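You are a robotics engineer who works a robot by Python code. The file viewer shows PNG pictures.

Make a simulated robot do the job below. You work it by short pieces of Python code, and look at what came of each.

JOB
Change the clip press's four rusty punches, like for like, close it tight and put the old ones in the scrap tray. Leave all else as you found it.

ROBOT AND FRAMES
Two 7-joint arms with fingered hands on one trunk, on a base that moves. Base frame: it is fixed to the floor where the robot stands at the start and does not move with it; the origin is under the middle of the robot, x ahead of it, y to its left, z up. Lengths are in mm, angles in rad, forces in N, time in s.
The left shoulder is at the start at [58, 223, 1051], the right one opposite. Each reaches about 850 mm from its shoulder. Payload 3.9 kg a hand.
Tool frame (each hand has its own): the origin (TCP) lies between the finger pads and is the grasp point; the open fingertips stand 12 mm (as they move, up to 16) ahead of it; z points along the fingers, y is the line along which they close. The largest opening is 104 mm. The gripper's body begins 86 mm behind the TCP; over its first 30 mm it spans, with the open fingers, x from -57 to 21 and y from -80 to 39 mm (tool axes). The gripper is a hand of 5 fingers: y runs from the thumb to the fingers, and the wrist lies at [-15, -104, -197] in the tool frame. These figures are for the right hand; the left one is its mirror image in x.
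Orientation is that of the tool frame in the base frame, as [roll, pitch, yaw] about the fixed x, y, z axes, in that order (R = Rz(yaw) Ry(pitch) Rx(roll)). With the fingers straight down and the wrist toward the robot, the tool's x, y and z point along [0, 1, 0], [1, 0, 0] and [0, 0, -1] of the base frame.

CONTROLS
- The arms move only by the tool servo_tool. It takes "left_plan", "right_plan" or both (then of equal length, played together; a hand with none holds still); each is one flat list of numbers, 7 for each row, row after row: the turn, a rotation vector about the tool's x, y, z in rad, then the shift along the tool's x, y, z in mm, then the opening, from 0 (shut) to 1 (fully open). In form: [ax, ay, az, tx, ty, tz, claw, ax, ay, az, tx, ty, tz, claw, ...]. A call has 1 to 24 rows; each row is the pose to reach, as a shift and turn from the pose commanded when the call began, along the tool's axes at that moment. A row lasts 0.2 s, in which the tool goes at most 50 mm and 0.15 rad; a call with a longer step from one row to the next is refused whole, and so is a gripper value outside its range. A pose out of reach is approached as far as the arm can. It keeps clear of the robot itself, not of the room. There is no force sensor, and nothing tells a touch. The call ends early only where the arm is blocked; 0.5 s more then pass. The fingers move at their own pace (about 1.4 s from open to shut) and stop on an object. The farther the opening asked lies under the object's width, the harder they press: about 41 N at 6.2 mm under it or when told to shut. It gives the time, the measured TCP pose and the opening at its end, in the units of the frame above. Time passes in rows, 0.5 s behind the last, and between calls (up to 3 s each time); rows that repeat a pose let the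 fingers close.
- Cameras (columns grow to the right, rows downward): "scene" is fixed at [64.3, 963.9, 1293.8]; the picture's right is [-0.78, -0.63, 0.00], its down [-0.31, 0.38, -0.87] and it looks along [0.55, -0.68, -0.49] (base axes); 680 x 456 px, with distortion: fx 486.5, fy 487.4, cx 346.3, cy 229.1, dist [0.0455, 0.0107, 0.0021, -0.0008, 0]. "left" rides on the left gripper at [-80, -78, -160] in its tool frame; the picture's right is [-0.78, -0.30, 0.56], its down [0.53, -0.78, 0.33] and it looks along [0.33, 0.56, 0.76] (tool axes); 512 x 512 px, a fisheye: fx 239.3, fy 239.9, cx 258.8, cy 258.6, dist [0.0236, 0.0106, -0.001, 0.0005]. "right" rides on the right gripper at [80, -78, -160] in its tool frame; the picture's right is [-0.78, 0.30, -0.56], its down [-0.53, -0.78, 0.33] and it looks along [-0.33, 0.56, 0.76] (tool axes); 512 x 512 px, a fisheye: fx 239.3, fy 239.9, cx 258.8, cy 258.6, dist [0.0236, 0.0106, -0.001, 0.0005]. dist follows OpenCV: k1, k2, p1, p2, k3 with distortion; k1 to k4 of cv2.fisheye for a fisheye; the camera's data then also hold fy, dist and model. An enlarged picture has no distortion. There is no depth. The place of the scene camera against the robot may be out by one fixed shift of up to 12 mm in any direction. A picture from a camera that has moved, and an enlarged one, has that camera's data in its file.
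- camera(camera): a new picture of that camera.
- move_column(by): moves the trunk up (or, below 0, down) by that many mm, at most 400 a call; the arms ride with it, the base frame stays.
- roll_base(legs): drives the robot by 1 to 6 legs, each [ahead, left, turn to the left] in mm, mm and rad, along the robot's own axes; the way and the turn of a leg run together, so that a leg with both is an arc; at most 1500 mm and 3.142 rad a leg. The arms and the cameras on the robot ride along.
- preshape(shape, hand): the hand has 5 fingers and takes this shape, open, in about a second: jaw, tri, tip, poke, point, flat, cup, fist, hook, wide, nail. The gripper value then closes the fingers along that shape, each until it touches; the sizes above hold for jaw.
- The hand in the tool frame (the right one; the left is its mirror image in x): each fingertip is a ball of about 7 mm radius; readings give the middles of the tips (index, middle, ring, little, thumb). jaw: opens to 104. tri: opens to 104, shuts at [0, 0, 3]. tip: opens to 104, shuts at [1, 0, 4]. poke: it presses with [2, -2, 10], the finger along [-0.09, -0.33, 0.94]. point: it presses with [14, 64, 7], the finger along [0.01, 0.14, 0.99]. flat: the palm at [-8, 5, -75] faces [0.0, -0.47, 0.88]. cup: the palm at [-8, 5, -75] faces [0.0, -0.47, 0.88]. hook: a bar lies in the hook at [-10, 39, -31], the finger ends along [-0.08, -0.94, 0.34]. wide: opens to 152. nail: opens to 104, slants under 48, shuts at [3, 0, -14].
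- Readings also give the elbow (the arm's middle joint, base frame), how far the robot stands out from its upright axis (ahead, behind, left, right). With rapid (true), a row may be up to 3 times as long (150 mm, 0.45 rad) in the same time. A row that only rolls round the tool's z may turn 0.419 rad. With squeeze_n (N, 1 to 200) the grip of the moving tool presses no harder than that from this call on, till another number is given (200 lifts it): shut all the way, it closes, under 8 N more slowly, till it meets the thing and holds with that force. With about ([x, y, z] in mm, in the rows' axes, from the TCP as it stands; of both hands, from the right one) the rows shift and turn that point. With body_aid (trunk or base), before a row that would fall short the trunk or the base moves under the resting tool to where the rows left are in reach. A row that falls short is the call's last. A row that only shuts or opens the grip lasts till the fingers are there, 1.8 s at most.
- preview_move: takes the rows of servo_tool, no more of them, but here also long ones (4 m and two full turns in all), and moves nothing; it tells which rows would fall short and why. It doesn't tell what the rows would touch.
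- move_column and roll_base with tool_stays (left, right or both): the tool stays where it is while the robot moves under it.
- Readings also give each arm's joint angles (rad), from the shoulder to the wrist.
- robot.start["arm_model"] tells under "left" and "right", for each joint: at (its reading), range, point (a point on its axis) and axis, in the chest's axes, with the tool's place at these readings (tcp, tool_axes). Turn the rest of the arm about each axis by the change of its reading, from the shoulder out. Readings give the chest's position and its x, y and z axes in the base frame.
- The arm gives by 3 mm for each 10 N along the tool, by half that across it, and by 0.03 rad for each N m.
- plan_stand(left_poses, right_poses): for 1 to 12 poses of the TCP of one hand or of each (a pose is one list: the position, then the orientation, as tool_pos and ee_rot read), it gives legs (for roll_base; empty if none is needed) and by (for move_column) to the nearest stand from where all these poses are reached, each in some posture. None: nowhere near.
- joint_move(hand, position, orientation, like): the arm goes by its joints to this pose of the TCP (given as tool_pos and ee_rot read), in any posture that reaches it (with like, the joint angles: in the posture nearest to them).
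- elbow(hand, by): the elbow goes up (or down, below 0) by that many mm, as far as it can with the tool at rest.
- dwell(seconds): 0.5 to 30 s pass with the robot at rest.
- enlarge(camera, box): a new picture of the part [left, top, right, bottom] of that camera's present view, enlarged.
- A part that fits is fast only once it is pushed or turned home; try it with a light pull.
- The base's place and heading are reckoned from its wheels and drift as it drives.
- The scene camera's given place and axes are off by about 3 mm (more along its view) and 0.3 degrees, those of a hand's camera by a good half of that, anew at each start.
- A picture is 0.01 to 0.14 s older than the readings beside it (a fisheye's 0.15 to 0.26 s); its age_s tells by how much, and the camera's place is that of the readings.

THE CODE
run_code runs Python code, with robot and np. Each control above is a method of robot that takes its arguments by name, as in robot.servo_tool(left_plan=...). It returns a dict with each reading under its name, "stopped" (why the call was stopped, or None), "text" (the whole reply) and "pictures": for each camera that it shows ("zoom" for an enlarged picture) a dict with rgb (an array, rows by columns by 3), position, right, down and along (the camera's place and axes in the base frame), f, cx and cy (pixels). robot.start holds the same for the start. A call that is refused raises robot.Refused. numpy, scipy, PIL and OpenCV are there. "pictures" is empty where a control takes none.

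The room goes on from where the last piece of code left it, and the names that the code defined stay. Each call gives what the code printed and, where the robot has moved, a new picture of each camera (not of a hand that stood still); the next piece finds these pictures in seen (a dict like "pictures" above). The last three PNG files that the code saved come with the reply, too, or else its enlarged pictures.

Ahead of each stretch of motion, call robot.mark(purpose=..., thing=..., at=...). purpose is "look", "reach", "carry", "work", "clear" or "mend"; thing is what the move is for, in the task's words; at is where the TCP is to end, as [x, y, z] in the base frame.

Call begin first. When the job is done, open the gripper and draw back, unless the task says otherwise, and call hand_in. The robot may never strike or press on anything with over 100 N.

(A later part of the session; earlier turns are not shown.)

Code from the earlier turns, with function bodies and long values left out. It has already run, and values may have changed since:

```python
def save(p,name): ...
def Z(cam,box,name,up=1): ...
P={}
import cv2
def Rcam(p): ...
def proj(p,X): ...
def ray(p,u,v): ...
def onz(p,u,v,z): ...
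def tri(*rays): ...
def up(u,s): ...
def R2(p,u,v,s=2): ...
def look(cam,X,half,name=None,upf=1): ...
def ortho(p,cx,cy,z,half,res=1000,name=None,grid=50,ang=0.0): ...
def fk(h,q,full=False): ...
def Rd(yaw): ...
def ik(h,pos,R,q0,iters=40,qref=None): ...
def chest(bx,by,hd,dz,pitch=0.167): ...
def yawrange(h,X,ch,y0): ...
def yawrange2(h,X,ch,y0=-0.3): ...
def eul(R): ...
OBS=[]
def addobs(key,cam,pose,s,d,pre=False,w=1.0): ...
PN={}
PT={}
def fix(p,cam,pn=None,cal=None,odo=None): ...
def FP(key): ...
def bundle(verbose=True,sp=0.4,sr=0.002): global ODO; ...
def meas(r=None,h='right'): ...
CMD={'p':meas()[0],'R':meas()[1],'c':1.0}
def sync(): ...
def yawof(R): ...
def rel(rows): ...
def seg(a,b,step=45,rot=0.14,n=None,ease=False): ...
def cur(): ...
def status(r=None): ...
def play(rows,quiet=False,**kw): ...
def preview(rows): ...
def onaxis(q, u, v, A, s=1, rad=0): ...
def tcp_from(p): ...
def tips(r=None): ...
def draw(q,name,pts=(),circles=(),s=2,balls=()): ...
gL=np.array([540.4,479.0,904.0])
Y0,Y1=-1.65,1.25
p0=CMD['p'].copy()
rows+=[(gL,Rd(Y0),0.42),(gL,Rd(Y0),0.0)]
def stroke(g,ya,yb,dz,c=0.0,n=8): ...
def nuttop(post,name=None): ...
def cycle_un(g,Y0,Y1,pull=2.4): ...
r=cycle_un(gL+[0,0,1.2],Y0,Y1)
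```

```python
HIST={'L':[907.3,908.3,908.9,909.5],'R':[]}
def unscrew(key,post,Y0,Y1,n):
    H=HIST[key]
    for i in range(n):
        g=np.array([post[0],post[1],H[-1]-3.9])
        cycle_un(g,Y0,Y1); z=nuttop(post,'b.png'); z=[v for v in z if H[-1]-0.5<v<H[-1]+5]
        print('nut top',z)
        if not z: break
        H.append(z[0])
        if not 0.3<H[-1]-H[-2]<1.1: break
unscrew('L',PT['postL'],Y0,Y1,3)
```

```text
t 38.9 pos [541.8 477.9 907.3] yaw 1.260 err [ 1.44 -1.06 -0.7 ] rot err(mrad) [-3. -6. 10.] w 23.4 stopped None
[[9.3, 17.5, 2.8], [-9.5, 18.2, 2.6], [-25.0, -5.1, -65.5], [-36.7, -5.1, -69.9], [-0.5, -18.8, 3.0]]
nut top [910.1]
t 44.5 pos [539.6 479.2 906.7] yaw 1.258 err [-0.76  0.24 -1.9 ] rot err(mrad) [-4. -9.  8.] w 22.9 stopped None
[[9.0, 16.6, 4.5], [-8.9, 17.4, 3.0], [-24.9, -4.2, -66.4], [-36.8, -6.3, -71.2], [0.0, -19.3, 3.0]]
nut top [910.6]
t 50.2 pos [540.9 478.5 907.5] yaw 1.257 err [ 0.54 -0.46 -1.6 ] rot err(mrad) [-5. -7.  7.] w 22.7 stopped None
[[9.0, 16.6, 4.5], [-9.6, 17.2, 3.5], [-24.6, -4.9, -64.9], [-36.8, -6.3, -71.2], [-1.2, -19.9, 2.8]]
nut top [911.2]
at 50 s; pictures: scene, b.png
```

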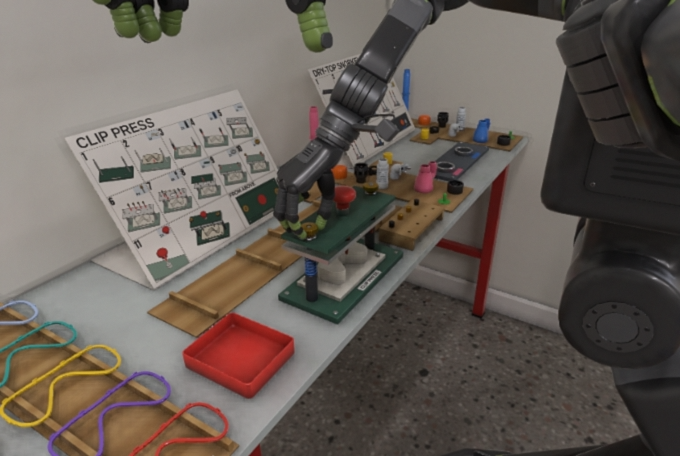

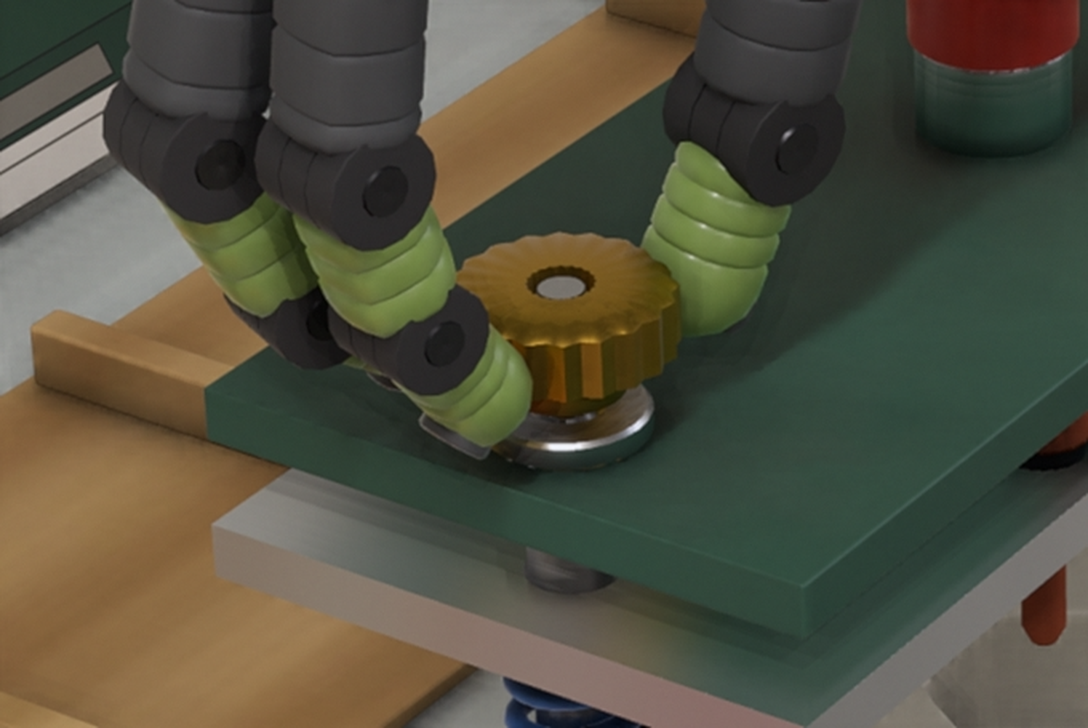

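```python
unscrew('L',PT['postL'],Y0,Y1,3)
```

```text
t 55.8 pos [540.7 478.1 908. ] yaw 1.261 err [ 0.34 -0.86 -1.7 ] rot err(mrad) [-0. -9. 11.] w 24.6 stopped None
[[8.7, 16.8, 3.4], [-8.6, 17.8, 3.2], [-24.6, -4.9, -64.9], [-36.8, -6.7, -69.7], [-0.1, -20.5, 3.5]]
nut top [911.8]
t 61.6 pos [540.4 478.  907.1] yaw 1.256 err [ 0.04 -0.96 -3.2 ] rot err(mrad) [-8. -6.  6.] w 20.4 stopped None
[[8.9, 16.2, 4.0], [-8.6, 17.8, 3.2], [-24.6, -4.9, -64.9], [-36.8, -6.7, -69.7], [-0.1, -20.5, 3.5]]
nut top [912.3]
t 67.3 pos [540.4 479.2 910.5] yaw 1.255 err [ 0.04  0.24 -0.3 ] rot err(mrad) [ 2. -3.  5.] w 21.3 stopped None
[[9.8, 16.6, 4.4], [-8.6, 17.8, 3.2], [-26.7, -5.1, -65.7], [-37.4, -5.1, -70.2], [-0.1, -20.5, 3.5]]
nut top [914.8]
at 67 s; pictures: scene, right, b.png
```

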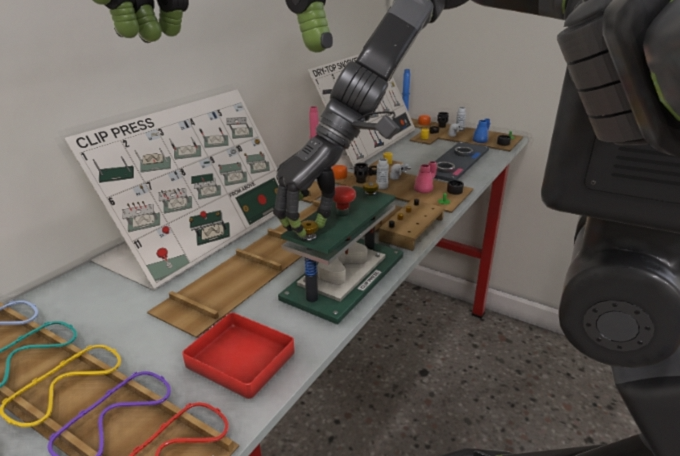

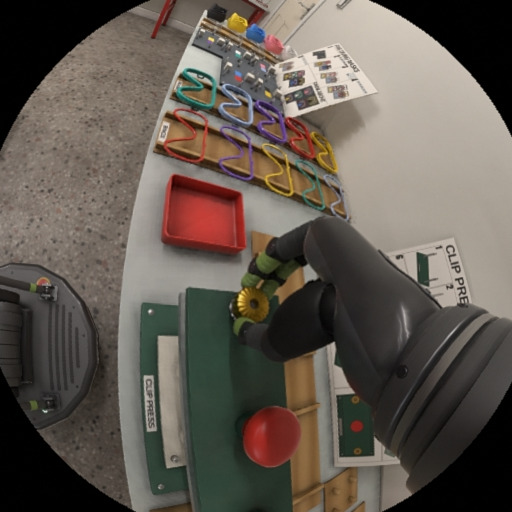

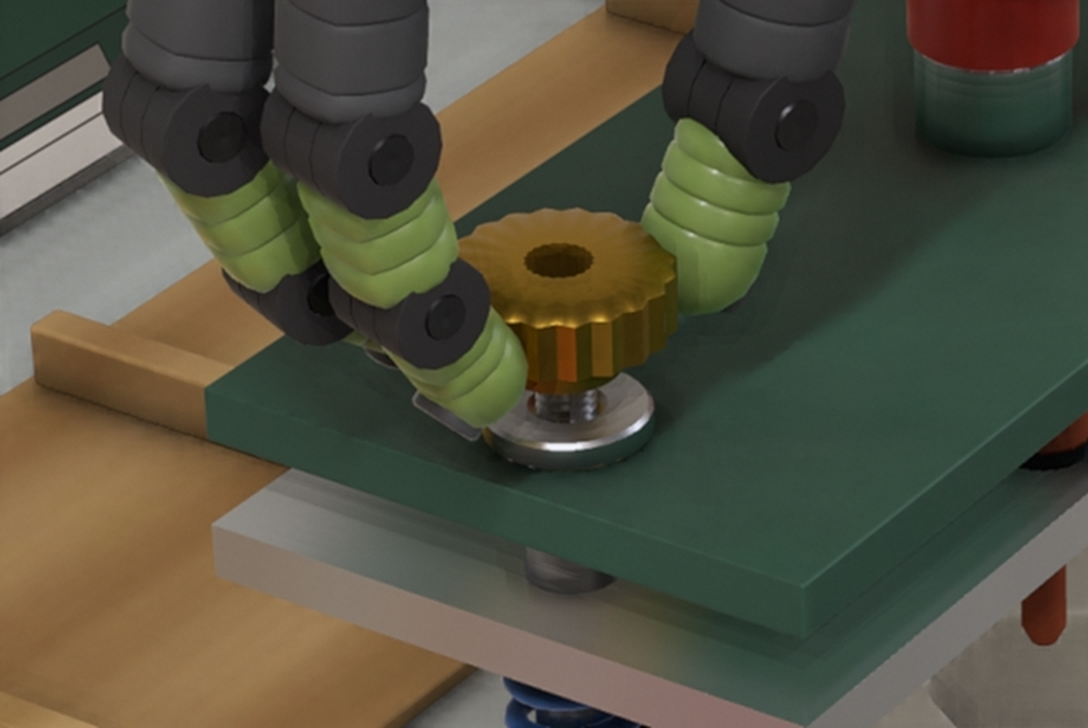

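```python
def T(*obs): return tri(*[ray(FP(k),up(u,s),up(v,s)) for k,u,v,s in obs])
print('sb RB',T(('r1',812,657,2),('r4',725,296,2),('r8',264,351,2)))
print('sb RF',T(('r1',771,767,2),('r4',684,454,2),('r8',421,436,2)))
print('sb LB',T(('r1',450,455,2),('r8',178,668,2)))
print('sb LF',T(('r1',374,571,2),('r8',369,743,2)))
print('rack RB',T(('r1',778,795,2),('r4',712,530,2),('r8',499,418,2)))
print('rail4 front top',T(('r1',623,498,2),('r8',165,480,2)))
print('longboard RF',T(('r1',722,573,2),('r8',194,417,2)))
print('rail3 back top',T(('r1',343,83,2),('r_up1',390,134,1),('r12',889,121,2)))
print('rail4 back top',T(('r1',713,329,2),('r12',958,556,2)))
ortho(FP('r1'),660,160,758,130,name='a.png',grid=20)
ortho(fix(P['r8'],'right'),680,200,758,150,name='b.png',grid=20);
```

```text
sb RB (array([687.38,  73.57, 757.47]), array([0.37, 1.33, 1.24]))
sb RF (array([624.14,  66.26, 758.92]), array([0.89, 0.79, 0.39]))
sb LB (array([666.23, 236.76, 756.96]), array([0.15, 0.15]))
sb LF (array([602.59, 228.43, 757.94]), array([0.32, 0.32]))
rack RB (array([600.52,  61.98, 783.71]), array([0.26, 0.59, 0.35]))
rail4 front top (array([691.72, 175.5 , 767.95]), array([0.75, 0.75]))
longboard RF (array([696.34, 126.11, 757.  ]), array([0.84, 0.84]))
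rail3 back top (array([786.2 , 359.36, 763.67]), array([1.76, 1.42, 0.47]))
rail4 back top (array([810.25, 190.49, 760.36]), array([2., 2.]))
at 67 s; pictures: a.png, b.png
```

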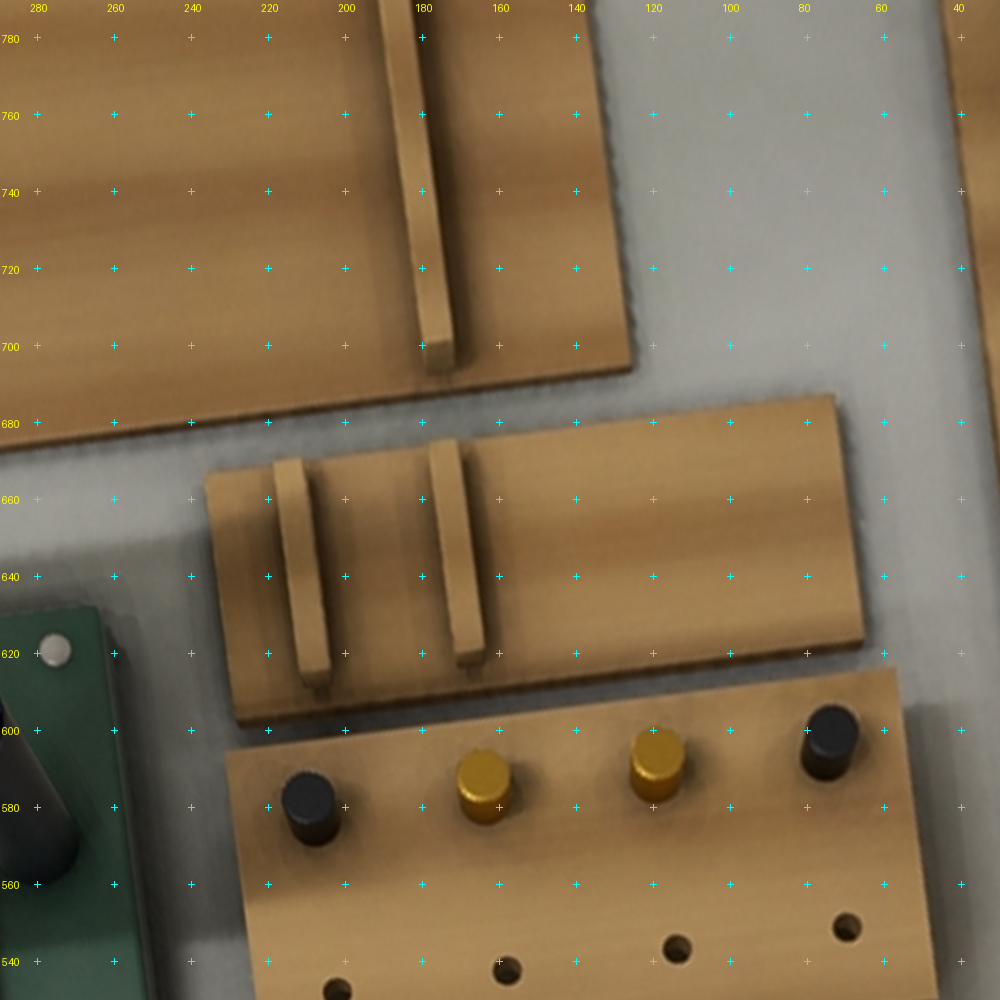

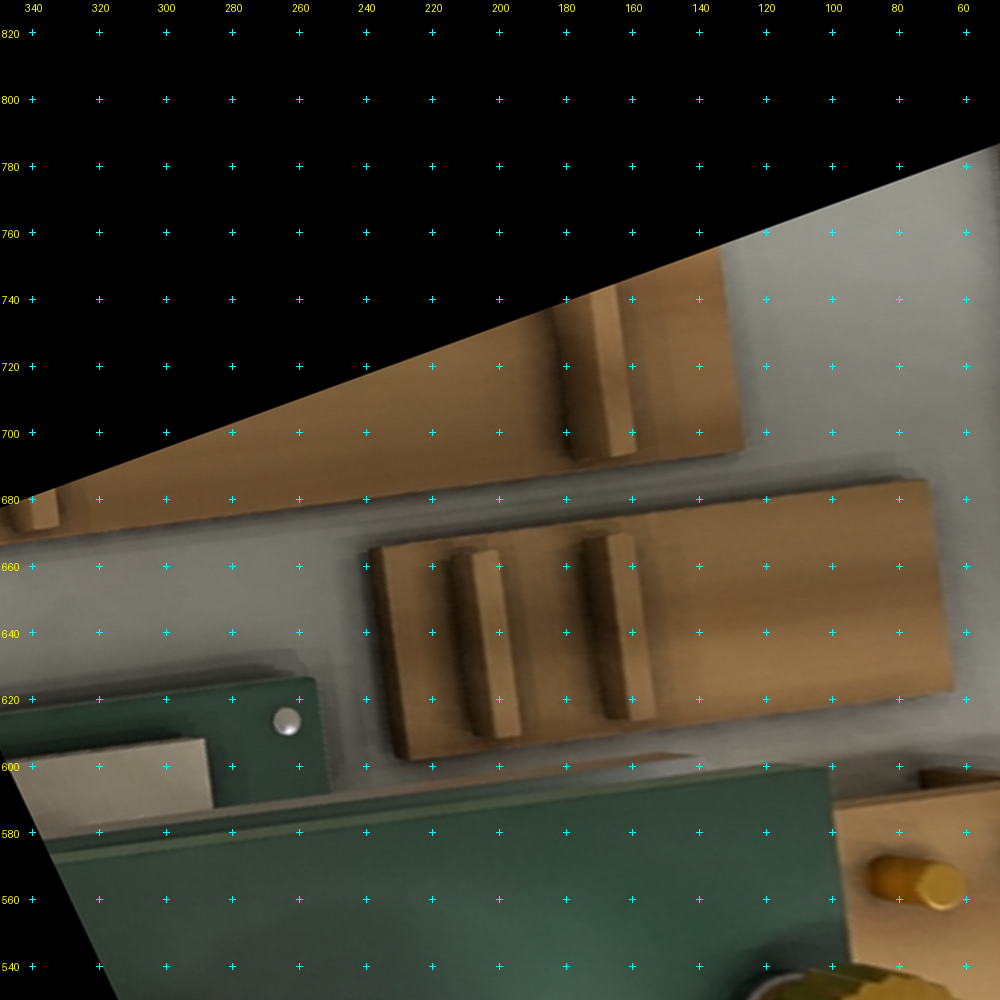

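```python
from scipy.interpolate import PchipInterpolator
def path(wps,vmax=44,v0=12,v1=8,acc=14,rot=0.135):
    # wps: (pos,yaw,claw) after the present pose; smooth curve, eased at both ends
    p,R,c=cur(); y=yawof(R); y+=2*np.pi*np.round((wps[0][1]-y)/(2*np.pi))
    W=np.array([list(p)+[y,c]]+[list(w[0])+[w[1],w[2]] for w in wps],float)
    def ln(D): return np.maximum(np.linalg.norm(D[:,:3],axis=1),np.abs(D[:,3])*vmax/rot)
    s=np.r_[0,np.cumsum(np.maximum(ln(np.diff(W,axis=0)),1e-3))]
    f=PchipInterpolator(s,W); ss=np.linspace(0,s[-1],2000); D=f(ss); L=np.r_[0,np.cumsum(ln(np.diff(D,axis=0)))]
    n=1
    while True:
        k=np.arange(n); st=np.minimum(np.minimum(v0+acc*k,v1+acc*k[::-1]),vmax)
        if st.sum()>=L[-1]: break
        n+=1
    at=np.cumsum(st)/st.sum()*L[-1]; X=f(np.interp(at,L,ss))
    return [(x[:3],Rd(x[3]),x[4]) for x in X]
YP=np.arctan2(*(PT['postL']-PT['postR'])[[1,0]])-np.pi/2; print(YP)
NA=np.array([656,135,770.]); NB=np.array([661,93,770.])
robot.mark(purpose='carry',thing='left thumb nut',at=list(NA))
p=CMD['p']
rows=path([(p+[0,0,22],1.25,.12),([552,452,972],1.05,.12),([612,275,968],0.5,.12),([650,155,880],0.2,.12),(NA+[0,0,45],YP,.12),(NA+[0,0,14],YP,.12)],v0=8)
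print(len(rows),preview(rows[:24])[:200])
r=play(rows); print(r['right_fingertips'],r['right_joint angles'])
P['r13']=look('right',NA+[-30,10,0],90,'a.png',2); P['sx']=look('scene',NA,70,'b.png',1.6)
```

```text
0.1269143053971229
16 every row is in reach
right fingertips at the last pose, as now bent (base frame): [[673.0, 148.0, 779.0], [675.0, 130.0, 780.0], [656.0, 110.0, 848.0], [657.0, 99.0, 853.0], [638.0, 134.0, 780.0]]
t 70.9 pos [658.5 134.9 781.1] yaw 0.132 err [ 2.5 -0.1 -2.9] rot err(mrad) [ 5. -2.  5.] w 21.6 stopped None
[[9.0, 17.6, 5.3], [-8.6, 17.8, 3.2], [-26.7, -5.1, -65.7], [-37.4, -5.1, -70.2], [-0.3, -19.6, 2.0]] [1.314, 1.047, -2.073, 1.749, -2.786, 0.667, -1.552]
at 71 s; pictures: scene, right, a.png, b.png
```

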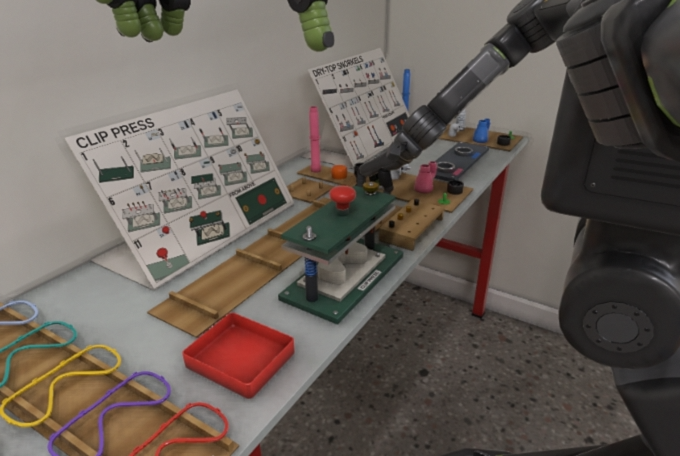

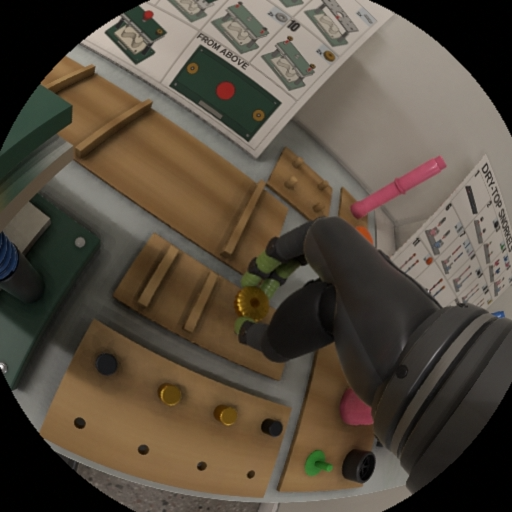

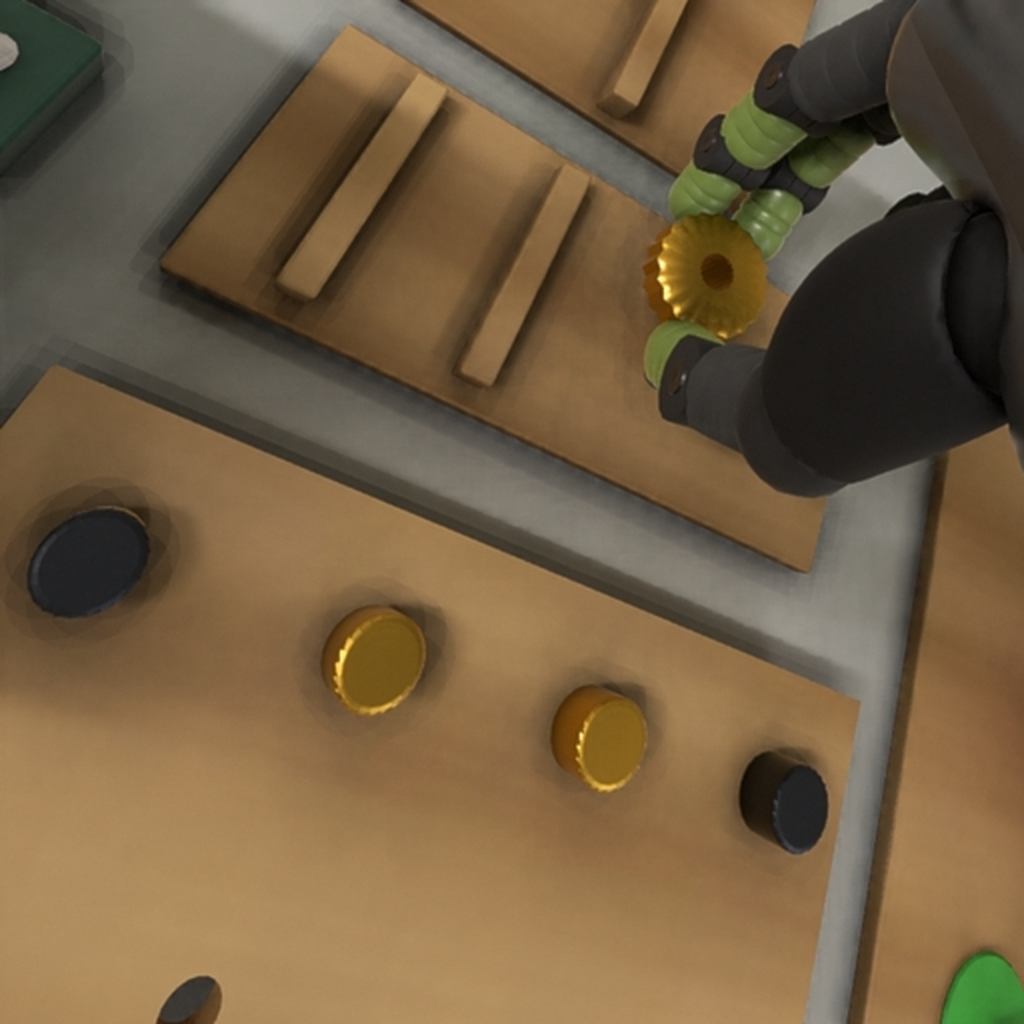

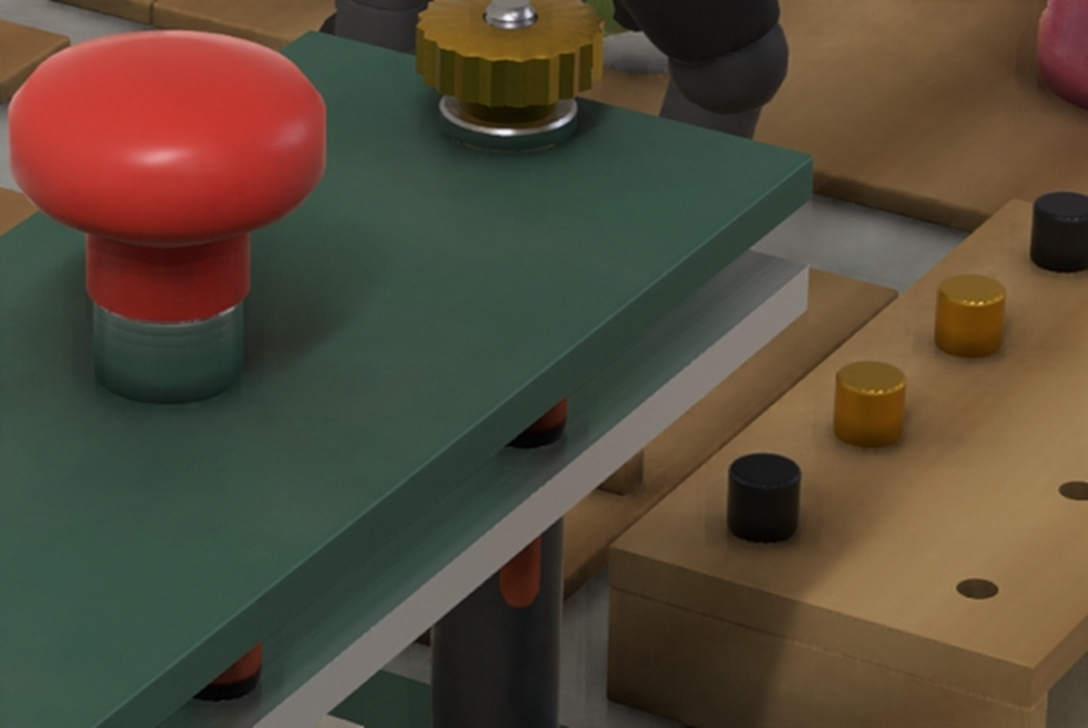

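```python
P['s3']=P['sx']
addobs('r13','right','ri',2,dict(new0=(88,561),new1=(380,662),new2=(613,743),new3=(803,810),sbLB=(351,25),sbLF=(162,266),sbRF=(811,572),rackRB=(860,702)))
addobs('s3','scene','s',1.6,dict(new0=(765,468),new1=(871,376),new2=(971,289),new3=(1063,205),sbRF=(897,290),rackRB=(1017,200)))
addobs('r1','right','ra',2,dict(sbLB=(450,455),sbLF=(374,571),sbRF=(771,767),rackRB=(778,795)),True)
addobs('r8','right','re',2,dict(sbLB=(178,668),sbLF=(369,743),sbRF=(421,436),rackRB=(499,418)))
bundle(True,sp=0.8); print(PN['ri'])
```

```text
hole0 [521.2  197.14 782.23] [0.69 0.74 1.71]
hole1 [526.53 155.45 782.16] [0.74 0.81 1.74]
hole2 [531.82 113.9  782.18] [0.81 0.89 1.78]
hole3 [537.02  71.91 781.86] [0.86 1.01 1.8 ]
new0 [562.61 202.7  794.33] [0.63 0.65 1.64]
new1 [567.94 161.18 793.99] [0.68 0.73 1.67]
new2 [573.28 119.55 793.75] [0.73 0.83 1.7 ]
new3 [578.68  78.17 793.95] [0.81 0.97 1.74]
postL [540.43 478.87 908.43] [0.45 0.45 1.5 ]
postR [566.29 276.61 908.39] [0.55 0.58 1.52]
rackRB [600.51  60.   781.37] [0.86 1.05 1.79]
sbLB [667.   235.37 754.51] [0.71 0.66 1.76]
sbLF [602.93 226.95 755.49] [0.65 0.65 1.78]
sbRF [624.45  63.53 755.53] [0.88 1.09 1.87]
screwBL [586.88 495.77 764.89] [0.53 0.54 1.86]
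screwBR [615.19 271.82 765.94] [0.66 0.66 1.76]
screwFL [483.62 482.64 765.71] [0.53 0.52 1.69]
screwFR [512.18 258.62 765.12] [0.6  0.63 1.69]
topBL [584.85 500.3  886.61] [0.46 0.47 1.57]
topBR [614.17 266.87 886.71] [0.58 0.6  1.55]
topFL [492.32 488.14 886.58] [0.5  0.49 1.56]
topFR [521.85 254.6  886.27] [0.6  0.64 1.55]
rms 0.8812072613025113 [('l1', 'topFR', array([-1.6, -2.8])), ('l_up1', 'topBR', array([1.5, 1.9])), ('l_up1', 'topFR', array([-2.2, -3.5])), ('s1', 'postR', array([0.4, 2.2])), ('s1', 'topFL', array([ 0.9, -2.5]))]
right [ 0.28 -0.89  0.58] [ 0.62 -0.15 -0.86]
left [-0.77 -0.56  0.78] [3.12 0.59 1.76]
scene [  0.32   6.41 -13.34] [ 4.52  4.6  -1.59]
odo [-2.41 -2.23 -0.13] sd right [0.88 0.66 1.09] [1.34 1.32 1.61]
[-0.36  0.26  0.6   0.    0.    0.  ]
at 71 s; pictures: none, as the robot has not moved
```

```python
p=CMD['p']-[1.5,0,13.5]
r=play([(p+[0,0,5],Rd(YP),.12),(p,Rd(YP),.12),(p,Rd(YP),.40)]); NA_cmd=p.copy()
P['r14']=look('right',NA,50,'a.png',2)
```

```text
t 72.8 pos [656.2 136.8 767.7] yaw 0.132 err [ 1.7  1.8 -2.8] rot err(mrad) [ 5. -2.  5.] w 42.8 stopped None
at 73 s; pictures: scene, right, a.png
```

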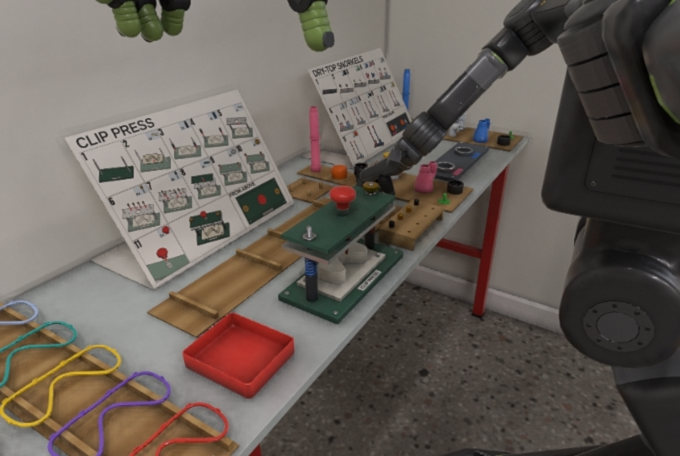

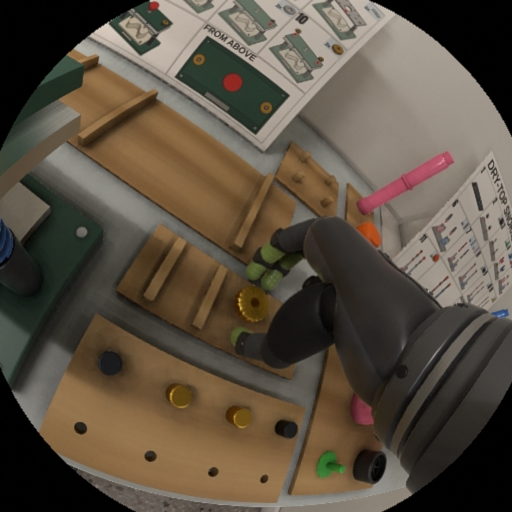

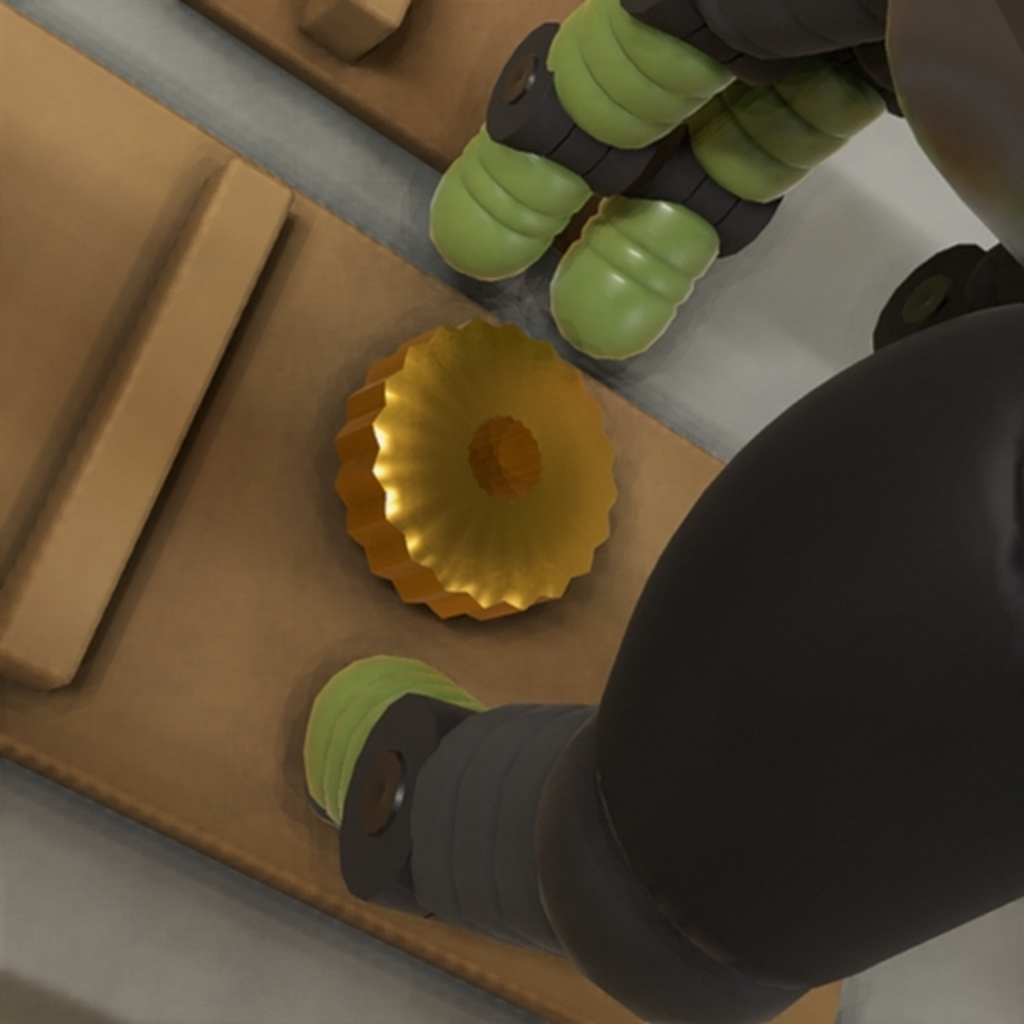

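```python
pR=PT['postR']; gR=np.array([pR[0],pR[1],903.4]); YR0,YR1=-2.35,0.95
robot.mark(purpose='reach',thing='right thumb nut',at=list(gR))
p=CMD['p']
rows=path([(p+[0,0,35],YP,.40),([650,150,900],-0.15,.42),([610,215,965],-0.7,.42),([570,270,965],-1.6,.42),(gR+[0,0,24],YR0,.42)],v0=14,v1=14)
print(len(rows),preview(rows[::2]+rows[-1:]+[(gR,Rd(y),.42) for y in np.linspace(YR0,YR1,9)])[:300])
r=play(rows); print(r['right_joint angles'],r['right_elbow'],r['chest position'])
P['r15']=look('right',pR-[0,0,40],90,'a.png',2); P['sx']=look('scene',pR,60,'b.png',1.6)
```

```text
22 every row is in reach
right fingertips at the last pose, as now bent (base frame): [[576.0, 306.0, 899.0], [590.0, 295.0, 900.0], [583.0, 257.0, 960.0], [592.0, 250.0, 965.0], [550.0, 255.0, 899.0]]
t 77.7 pos [568.2 277.8 927.2] yaw -2.347 err [ 1.91  1.19 -0.2 ] rot err(mrad) [-2. -6.  3.] w 44.2 stopped None
[1.646, 0.403, -2.011, 1.506, -1.194, 1.744, 0.45] [529.1, 101.1, 1241.7] [118.6, 359.1, 1228.9]
at 78 s; pictures: scene, right, a.png, b.png
```

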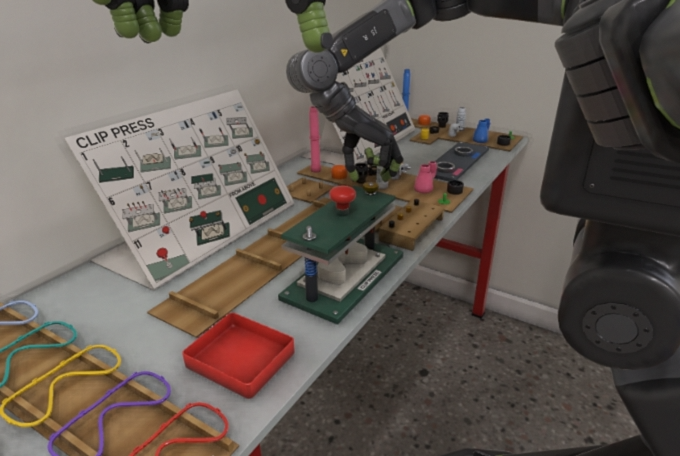

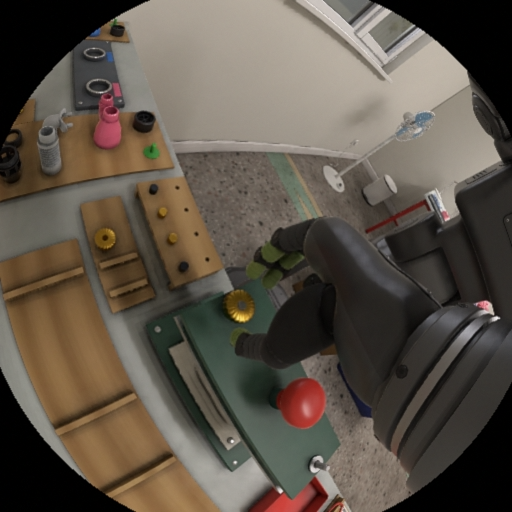

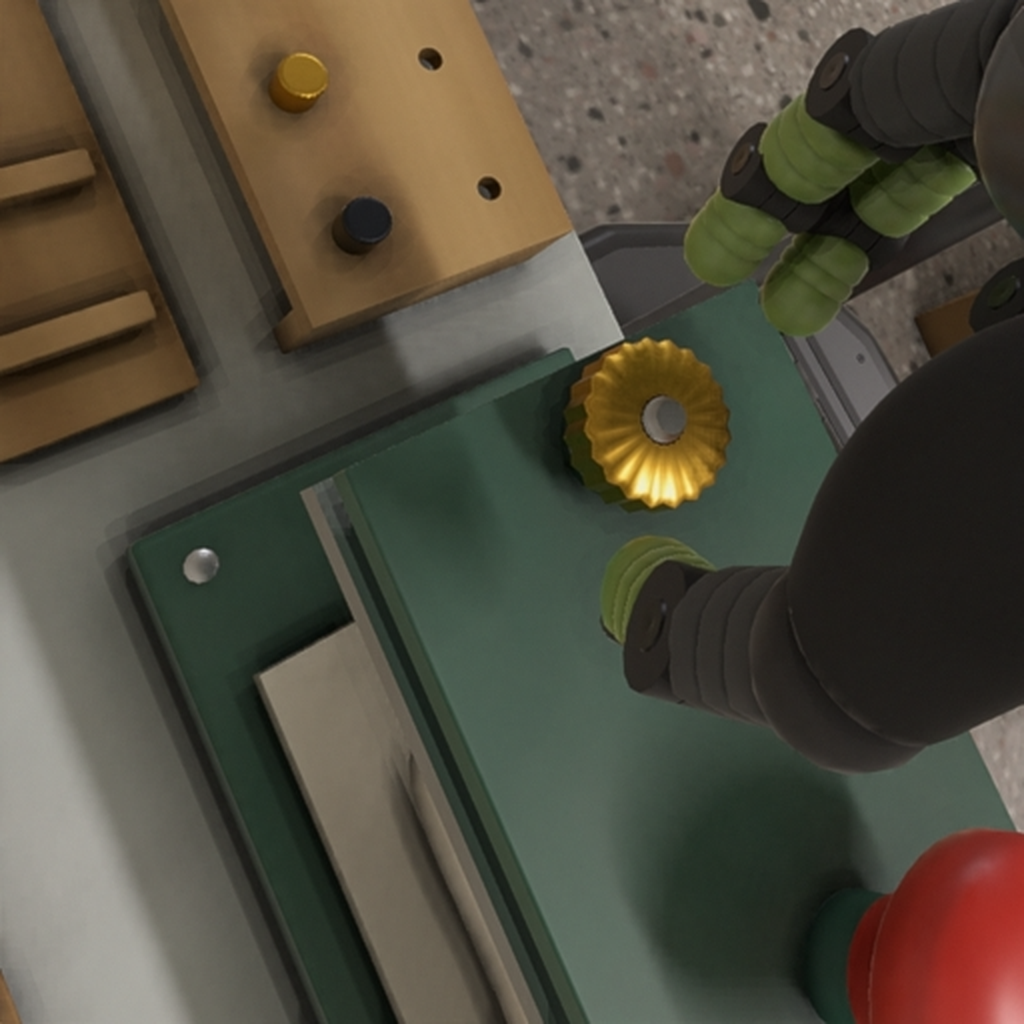

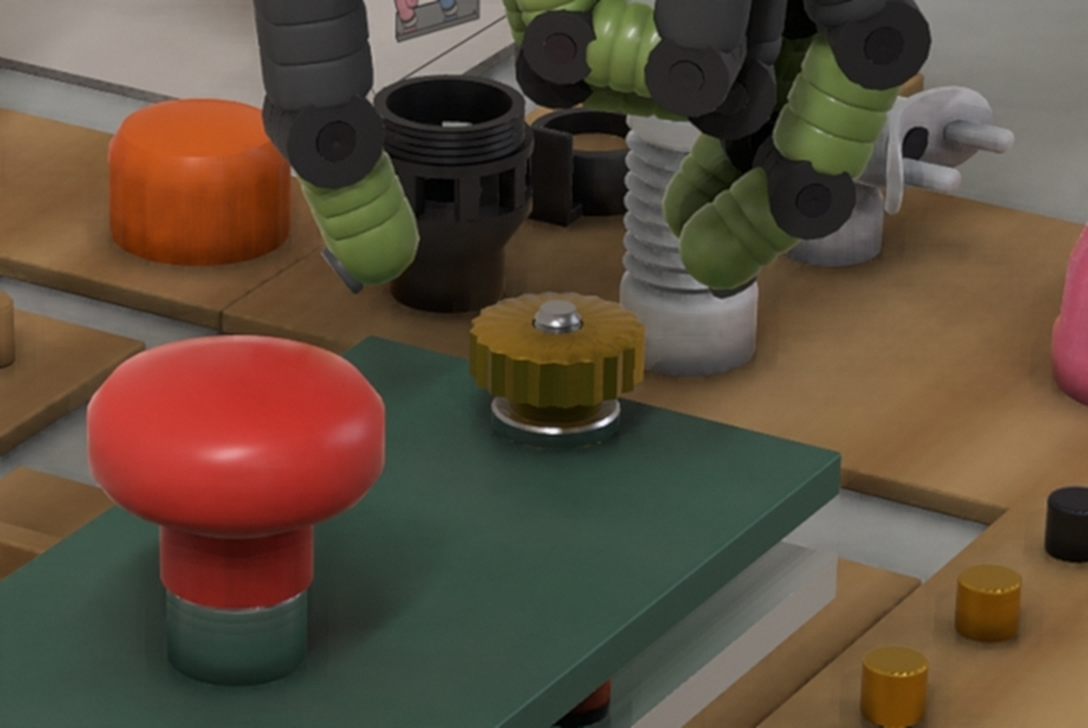

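```python
P['s4']=P['sx']
P['r16']=look('right',[600,440,850],130,'a.png',2)
addobs('r15','right','rj',2,dict(postR=(669,418),screwBR=(201,565),new0=(368,220),new1=(302,76),hole0=(489,188),hole1=(430,59),sbLF=(197,386),topBR=(345,471)))
addobs('s4','scene','s',1.6,dict(postR=(558,307),new1=(895,658),new2=(989,577),sbRF=(921,578)))
OBS[:]=[o for o in OBS if not(o[0] in('s1','s2') and o[1] in('postR','postL'))]
addobs('sn','scene','s',1.6,dict(postL=(524,223)))
bundle(False,sp=0.8); print(PN['rj'],PT['postR'],PT['postL'])
print(nuttop(PT['postR']), onaxis(FP('s4'),557,292,PT['postR'],1.6,-14.5), onaxis(FP('sn'),524,194,PT['postL'],1.6,-14.5))
q=FP('s4'); K=(PT['postR']+PT['postL'])/2
print('knob',onaxis(q,88,425,K,1.6),onaxis(q,385,420,K,1.6),'top',onaxis(q,237,335,K,1.6,-14),'neck',onaxis(q,160,570,K,1.6),onaxis(q,313,570,K,1.6),onaxis(q,237,535,K,1.6,17),onaxis(q,237,608,K,1.6,11),onaxis(q,237,682,K,1.6,10))
```

```text
rms 0.9153958926820848 [('l1', 'topFR', array([-1.5, -2.6])), ('l_up1', 'topBR', array([1.6, 2. ])), ('l_up1', 'topFR', array([-2.2, -3.2])), ('s1', 'topFL', array([ 0.7, -4.1])), ('s1', 'topBL', array([-2.4, -0.8])), ('s2', 'topBR', array([-1. , -1.9]))]
right [ 0.23 -0.87  0.54] [ 1.    0.22 -1.21]
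left [-0.87 -0.56  0.71] [3.3  0.47 1.53]
scene [ -0.04   9.71 -11.7 ] [ 1.66  3.94 -1.51]
odo [-2.55 -2.01 -0.28] sd right [0.86 0.62 1.07] [1.28 1.22 1.53]
[ 0.54 -0.14 -0.86 -0.   -0.   -0.  ] [566.04 276.79 908.54] [540.31 478.96 908.7 ]
[923.2, 897.4] (np.float64(905.2), 0.3) (np.float64(905.1), -0.2)
knob (np.float64(927.8), 22.8) (np.float64(928.3), -23.0) top (np.float64(936.2), -0.3) neck (np.float64(902.5), 12.1) (np.float64(902.3), -11.9) (np.float64(916.8), -0.0) (np.float64(901.2), 0.1) (np.float64(887.7), 0.2)
at 78 s; pictures: a.png
```

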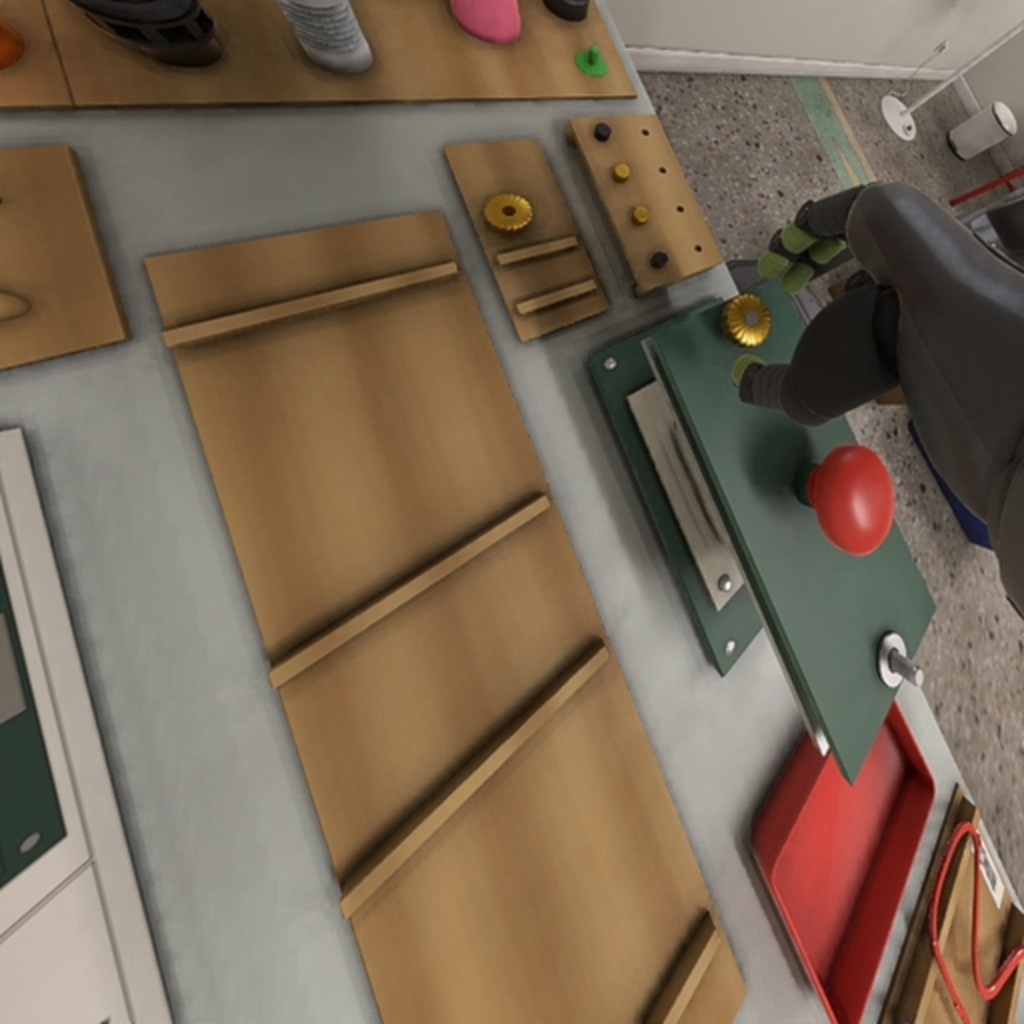

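```python
def nuttop(post,name=None,thr=0.37,half=45):
    p=look('scene',[post[0],post[1],908],half,name,1.6); q=fix(p,'scene')
    im=cv2.GaussianBlur(p['rgb'].astype(float),(0,0),0.8); gold=(im[...,0]-im[...,2])/(im.sum(2)+1)
    u0,v0=proj(q,post); u0=int(round(u0))
    col=gold[:,u0-8:u0+9].mean(1)
    vs=[v for v in range(max(1,int(v0)-150),int(v0)+40) if col[v]>thr and col[v-1]<=thr and col[v:v+5].min()>thr and im[v+3,u0,1]>0.55*im[v+3,u0,0]]
    return [float(onaxis(q,u0,v-1+(thr-col[v-1])/(col[v]-col[v-1]),post,1,-14.5)[0]) for v in vs]
print(nuttop(PT['postR']))
pR=PT['postR']; offR=np.array([-1.7,-0.6,0.]); gR=np.array([pR[0],pR[1],903.6])+offR
robot.mark(purpose='work',thing='right thumb nut',at=[566,276.8,903.6])
rows=seg(cur(),(gR,Rd(YR0),.42),n=2)+[(gR,Rd(YR0),.42),(gR,Rd(YR0),.1)]
r=play(rows,squeeze_n=22); print(r['right_fingertips'])
P['sx']=look('scene',pR,45,'b.png',1.6);P['rx']=look('right',pR,50,'a.png',2)
```

```text
[895.9]
t 79.8 pos [566.  276.5 901.7] yaw -2.344 err [ 1.66  0.31 -1.9 ] rot err(mrad) [-2. -5.  6.] w 22.9 stopped None
[[8.1, 17.6, 2.9], [-10.7, 17.1, 2.8], [-25.3, -6.7, -60.8], [-36.3, -7.8, -66.8], [-1.2, -18.8, 2.7]]
at 80 s; pictures: scene, right, b.png, a.png
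```

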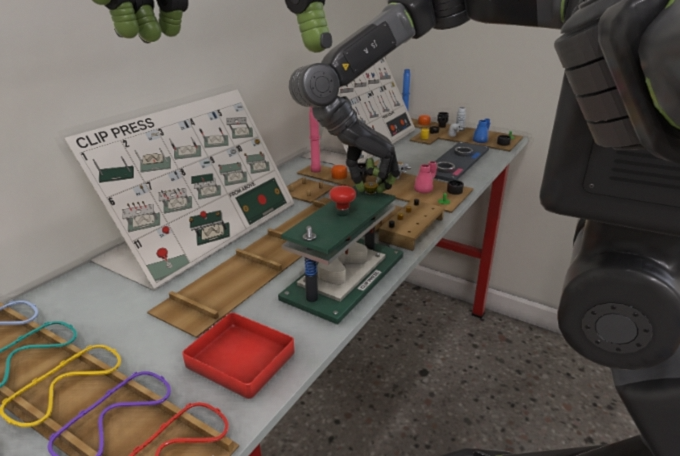

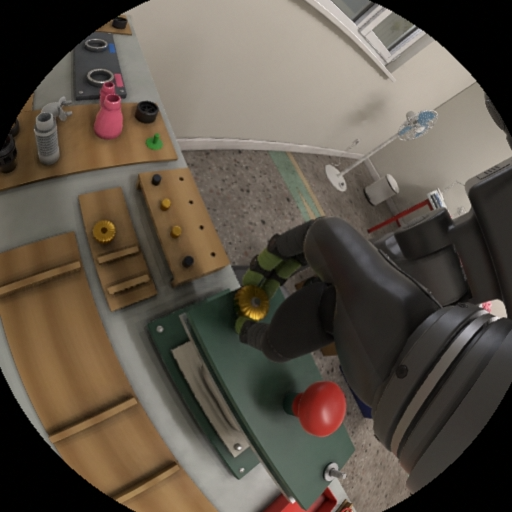

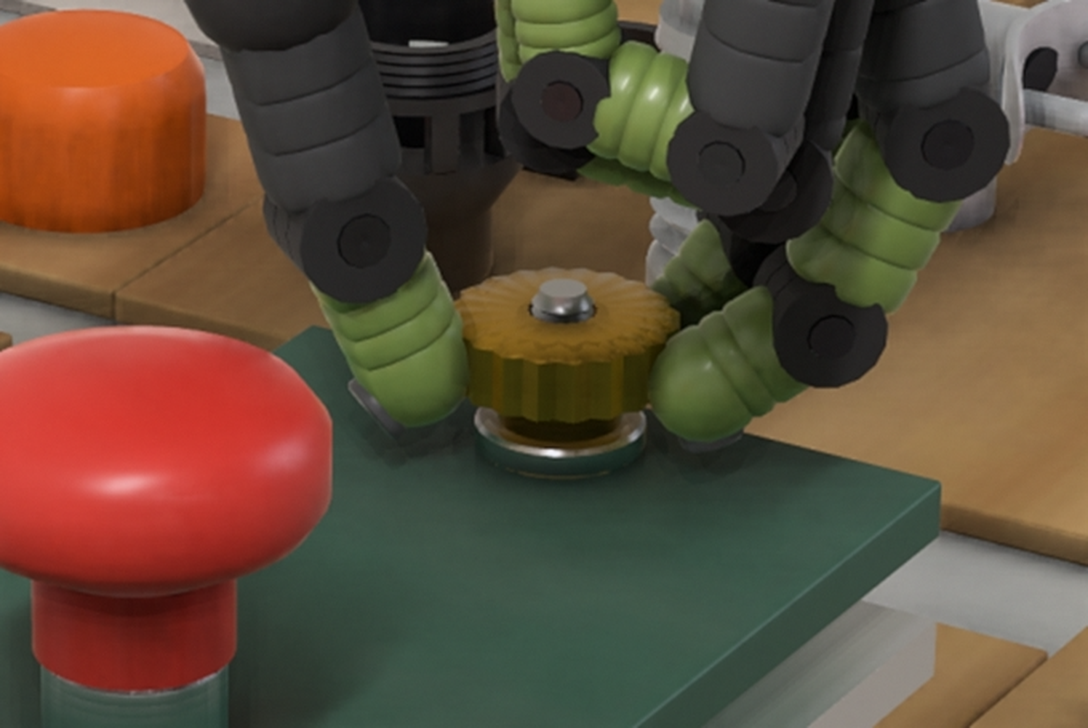

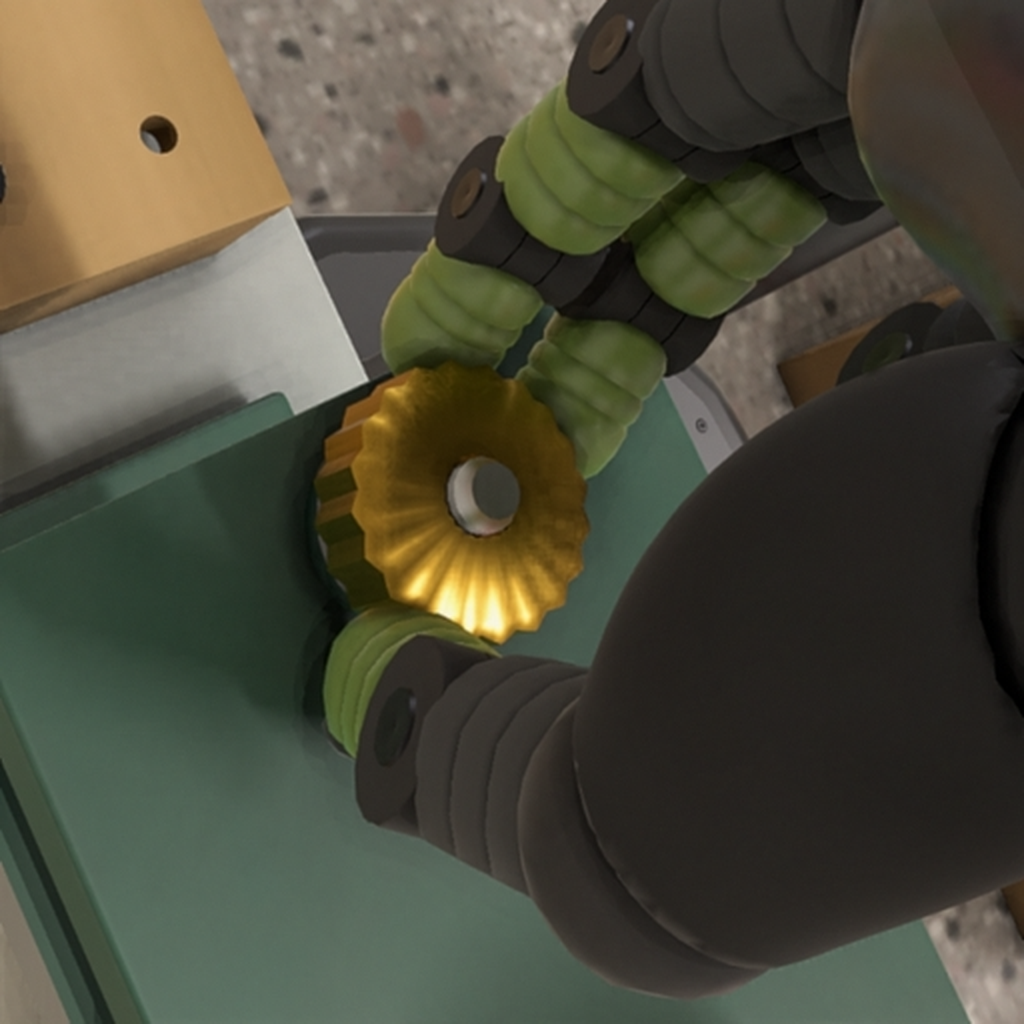

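```python
P['sR_tight']=P['sx']
rows=[(gR,Rd(YR0+0.15),.1),(gR+[0,0,.1],Rd(YR0+0.42),.1)]+stroke(gR+[0,0,.1],YR0+0.42,YR1,0.9,.1,7)
r=play(rows); print(r['right_fingertips'],r['right_joint angles'])
P['sx']=look('scene',pR,45,'b.png',1.6);P['rx']=look('right',pR,50,'a.png',2)
```

```text
t 82.2 pos [566.4 275.2 904.7] yaw 0.963 err [ 2.06 -0.99  0.1 ] rot err(mrad) [ -3. -10.  13.] w 22.4 stopped None
[[8.1, 17.6, 2.9], [-9.4, 17.9, 2.6], [-25.9, -4.7, -66.0], [-37.0, -4.0, -69.6], [-1.6, -17.8, 2.1]] [1.848, 0.929, -2.4, 2.131, -2.423, 0.456, -2.187]
at 82 s; pictures: scene, right, b.png, a.png
```

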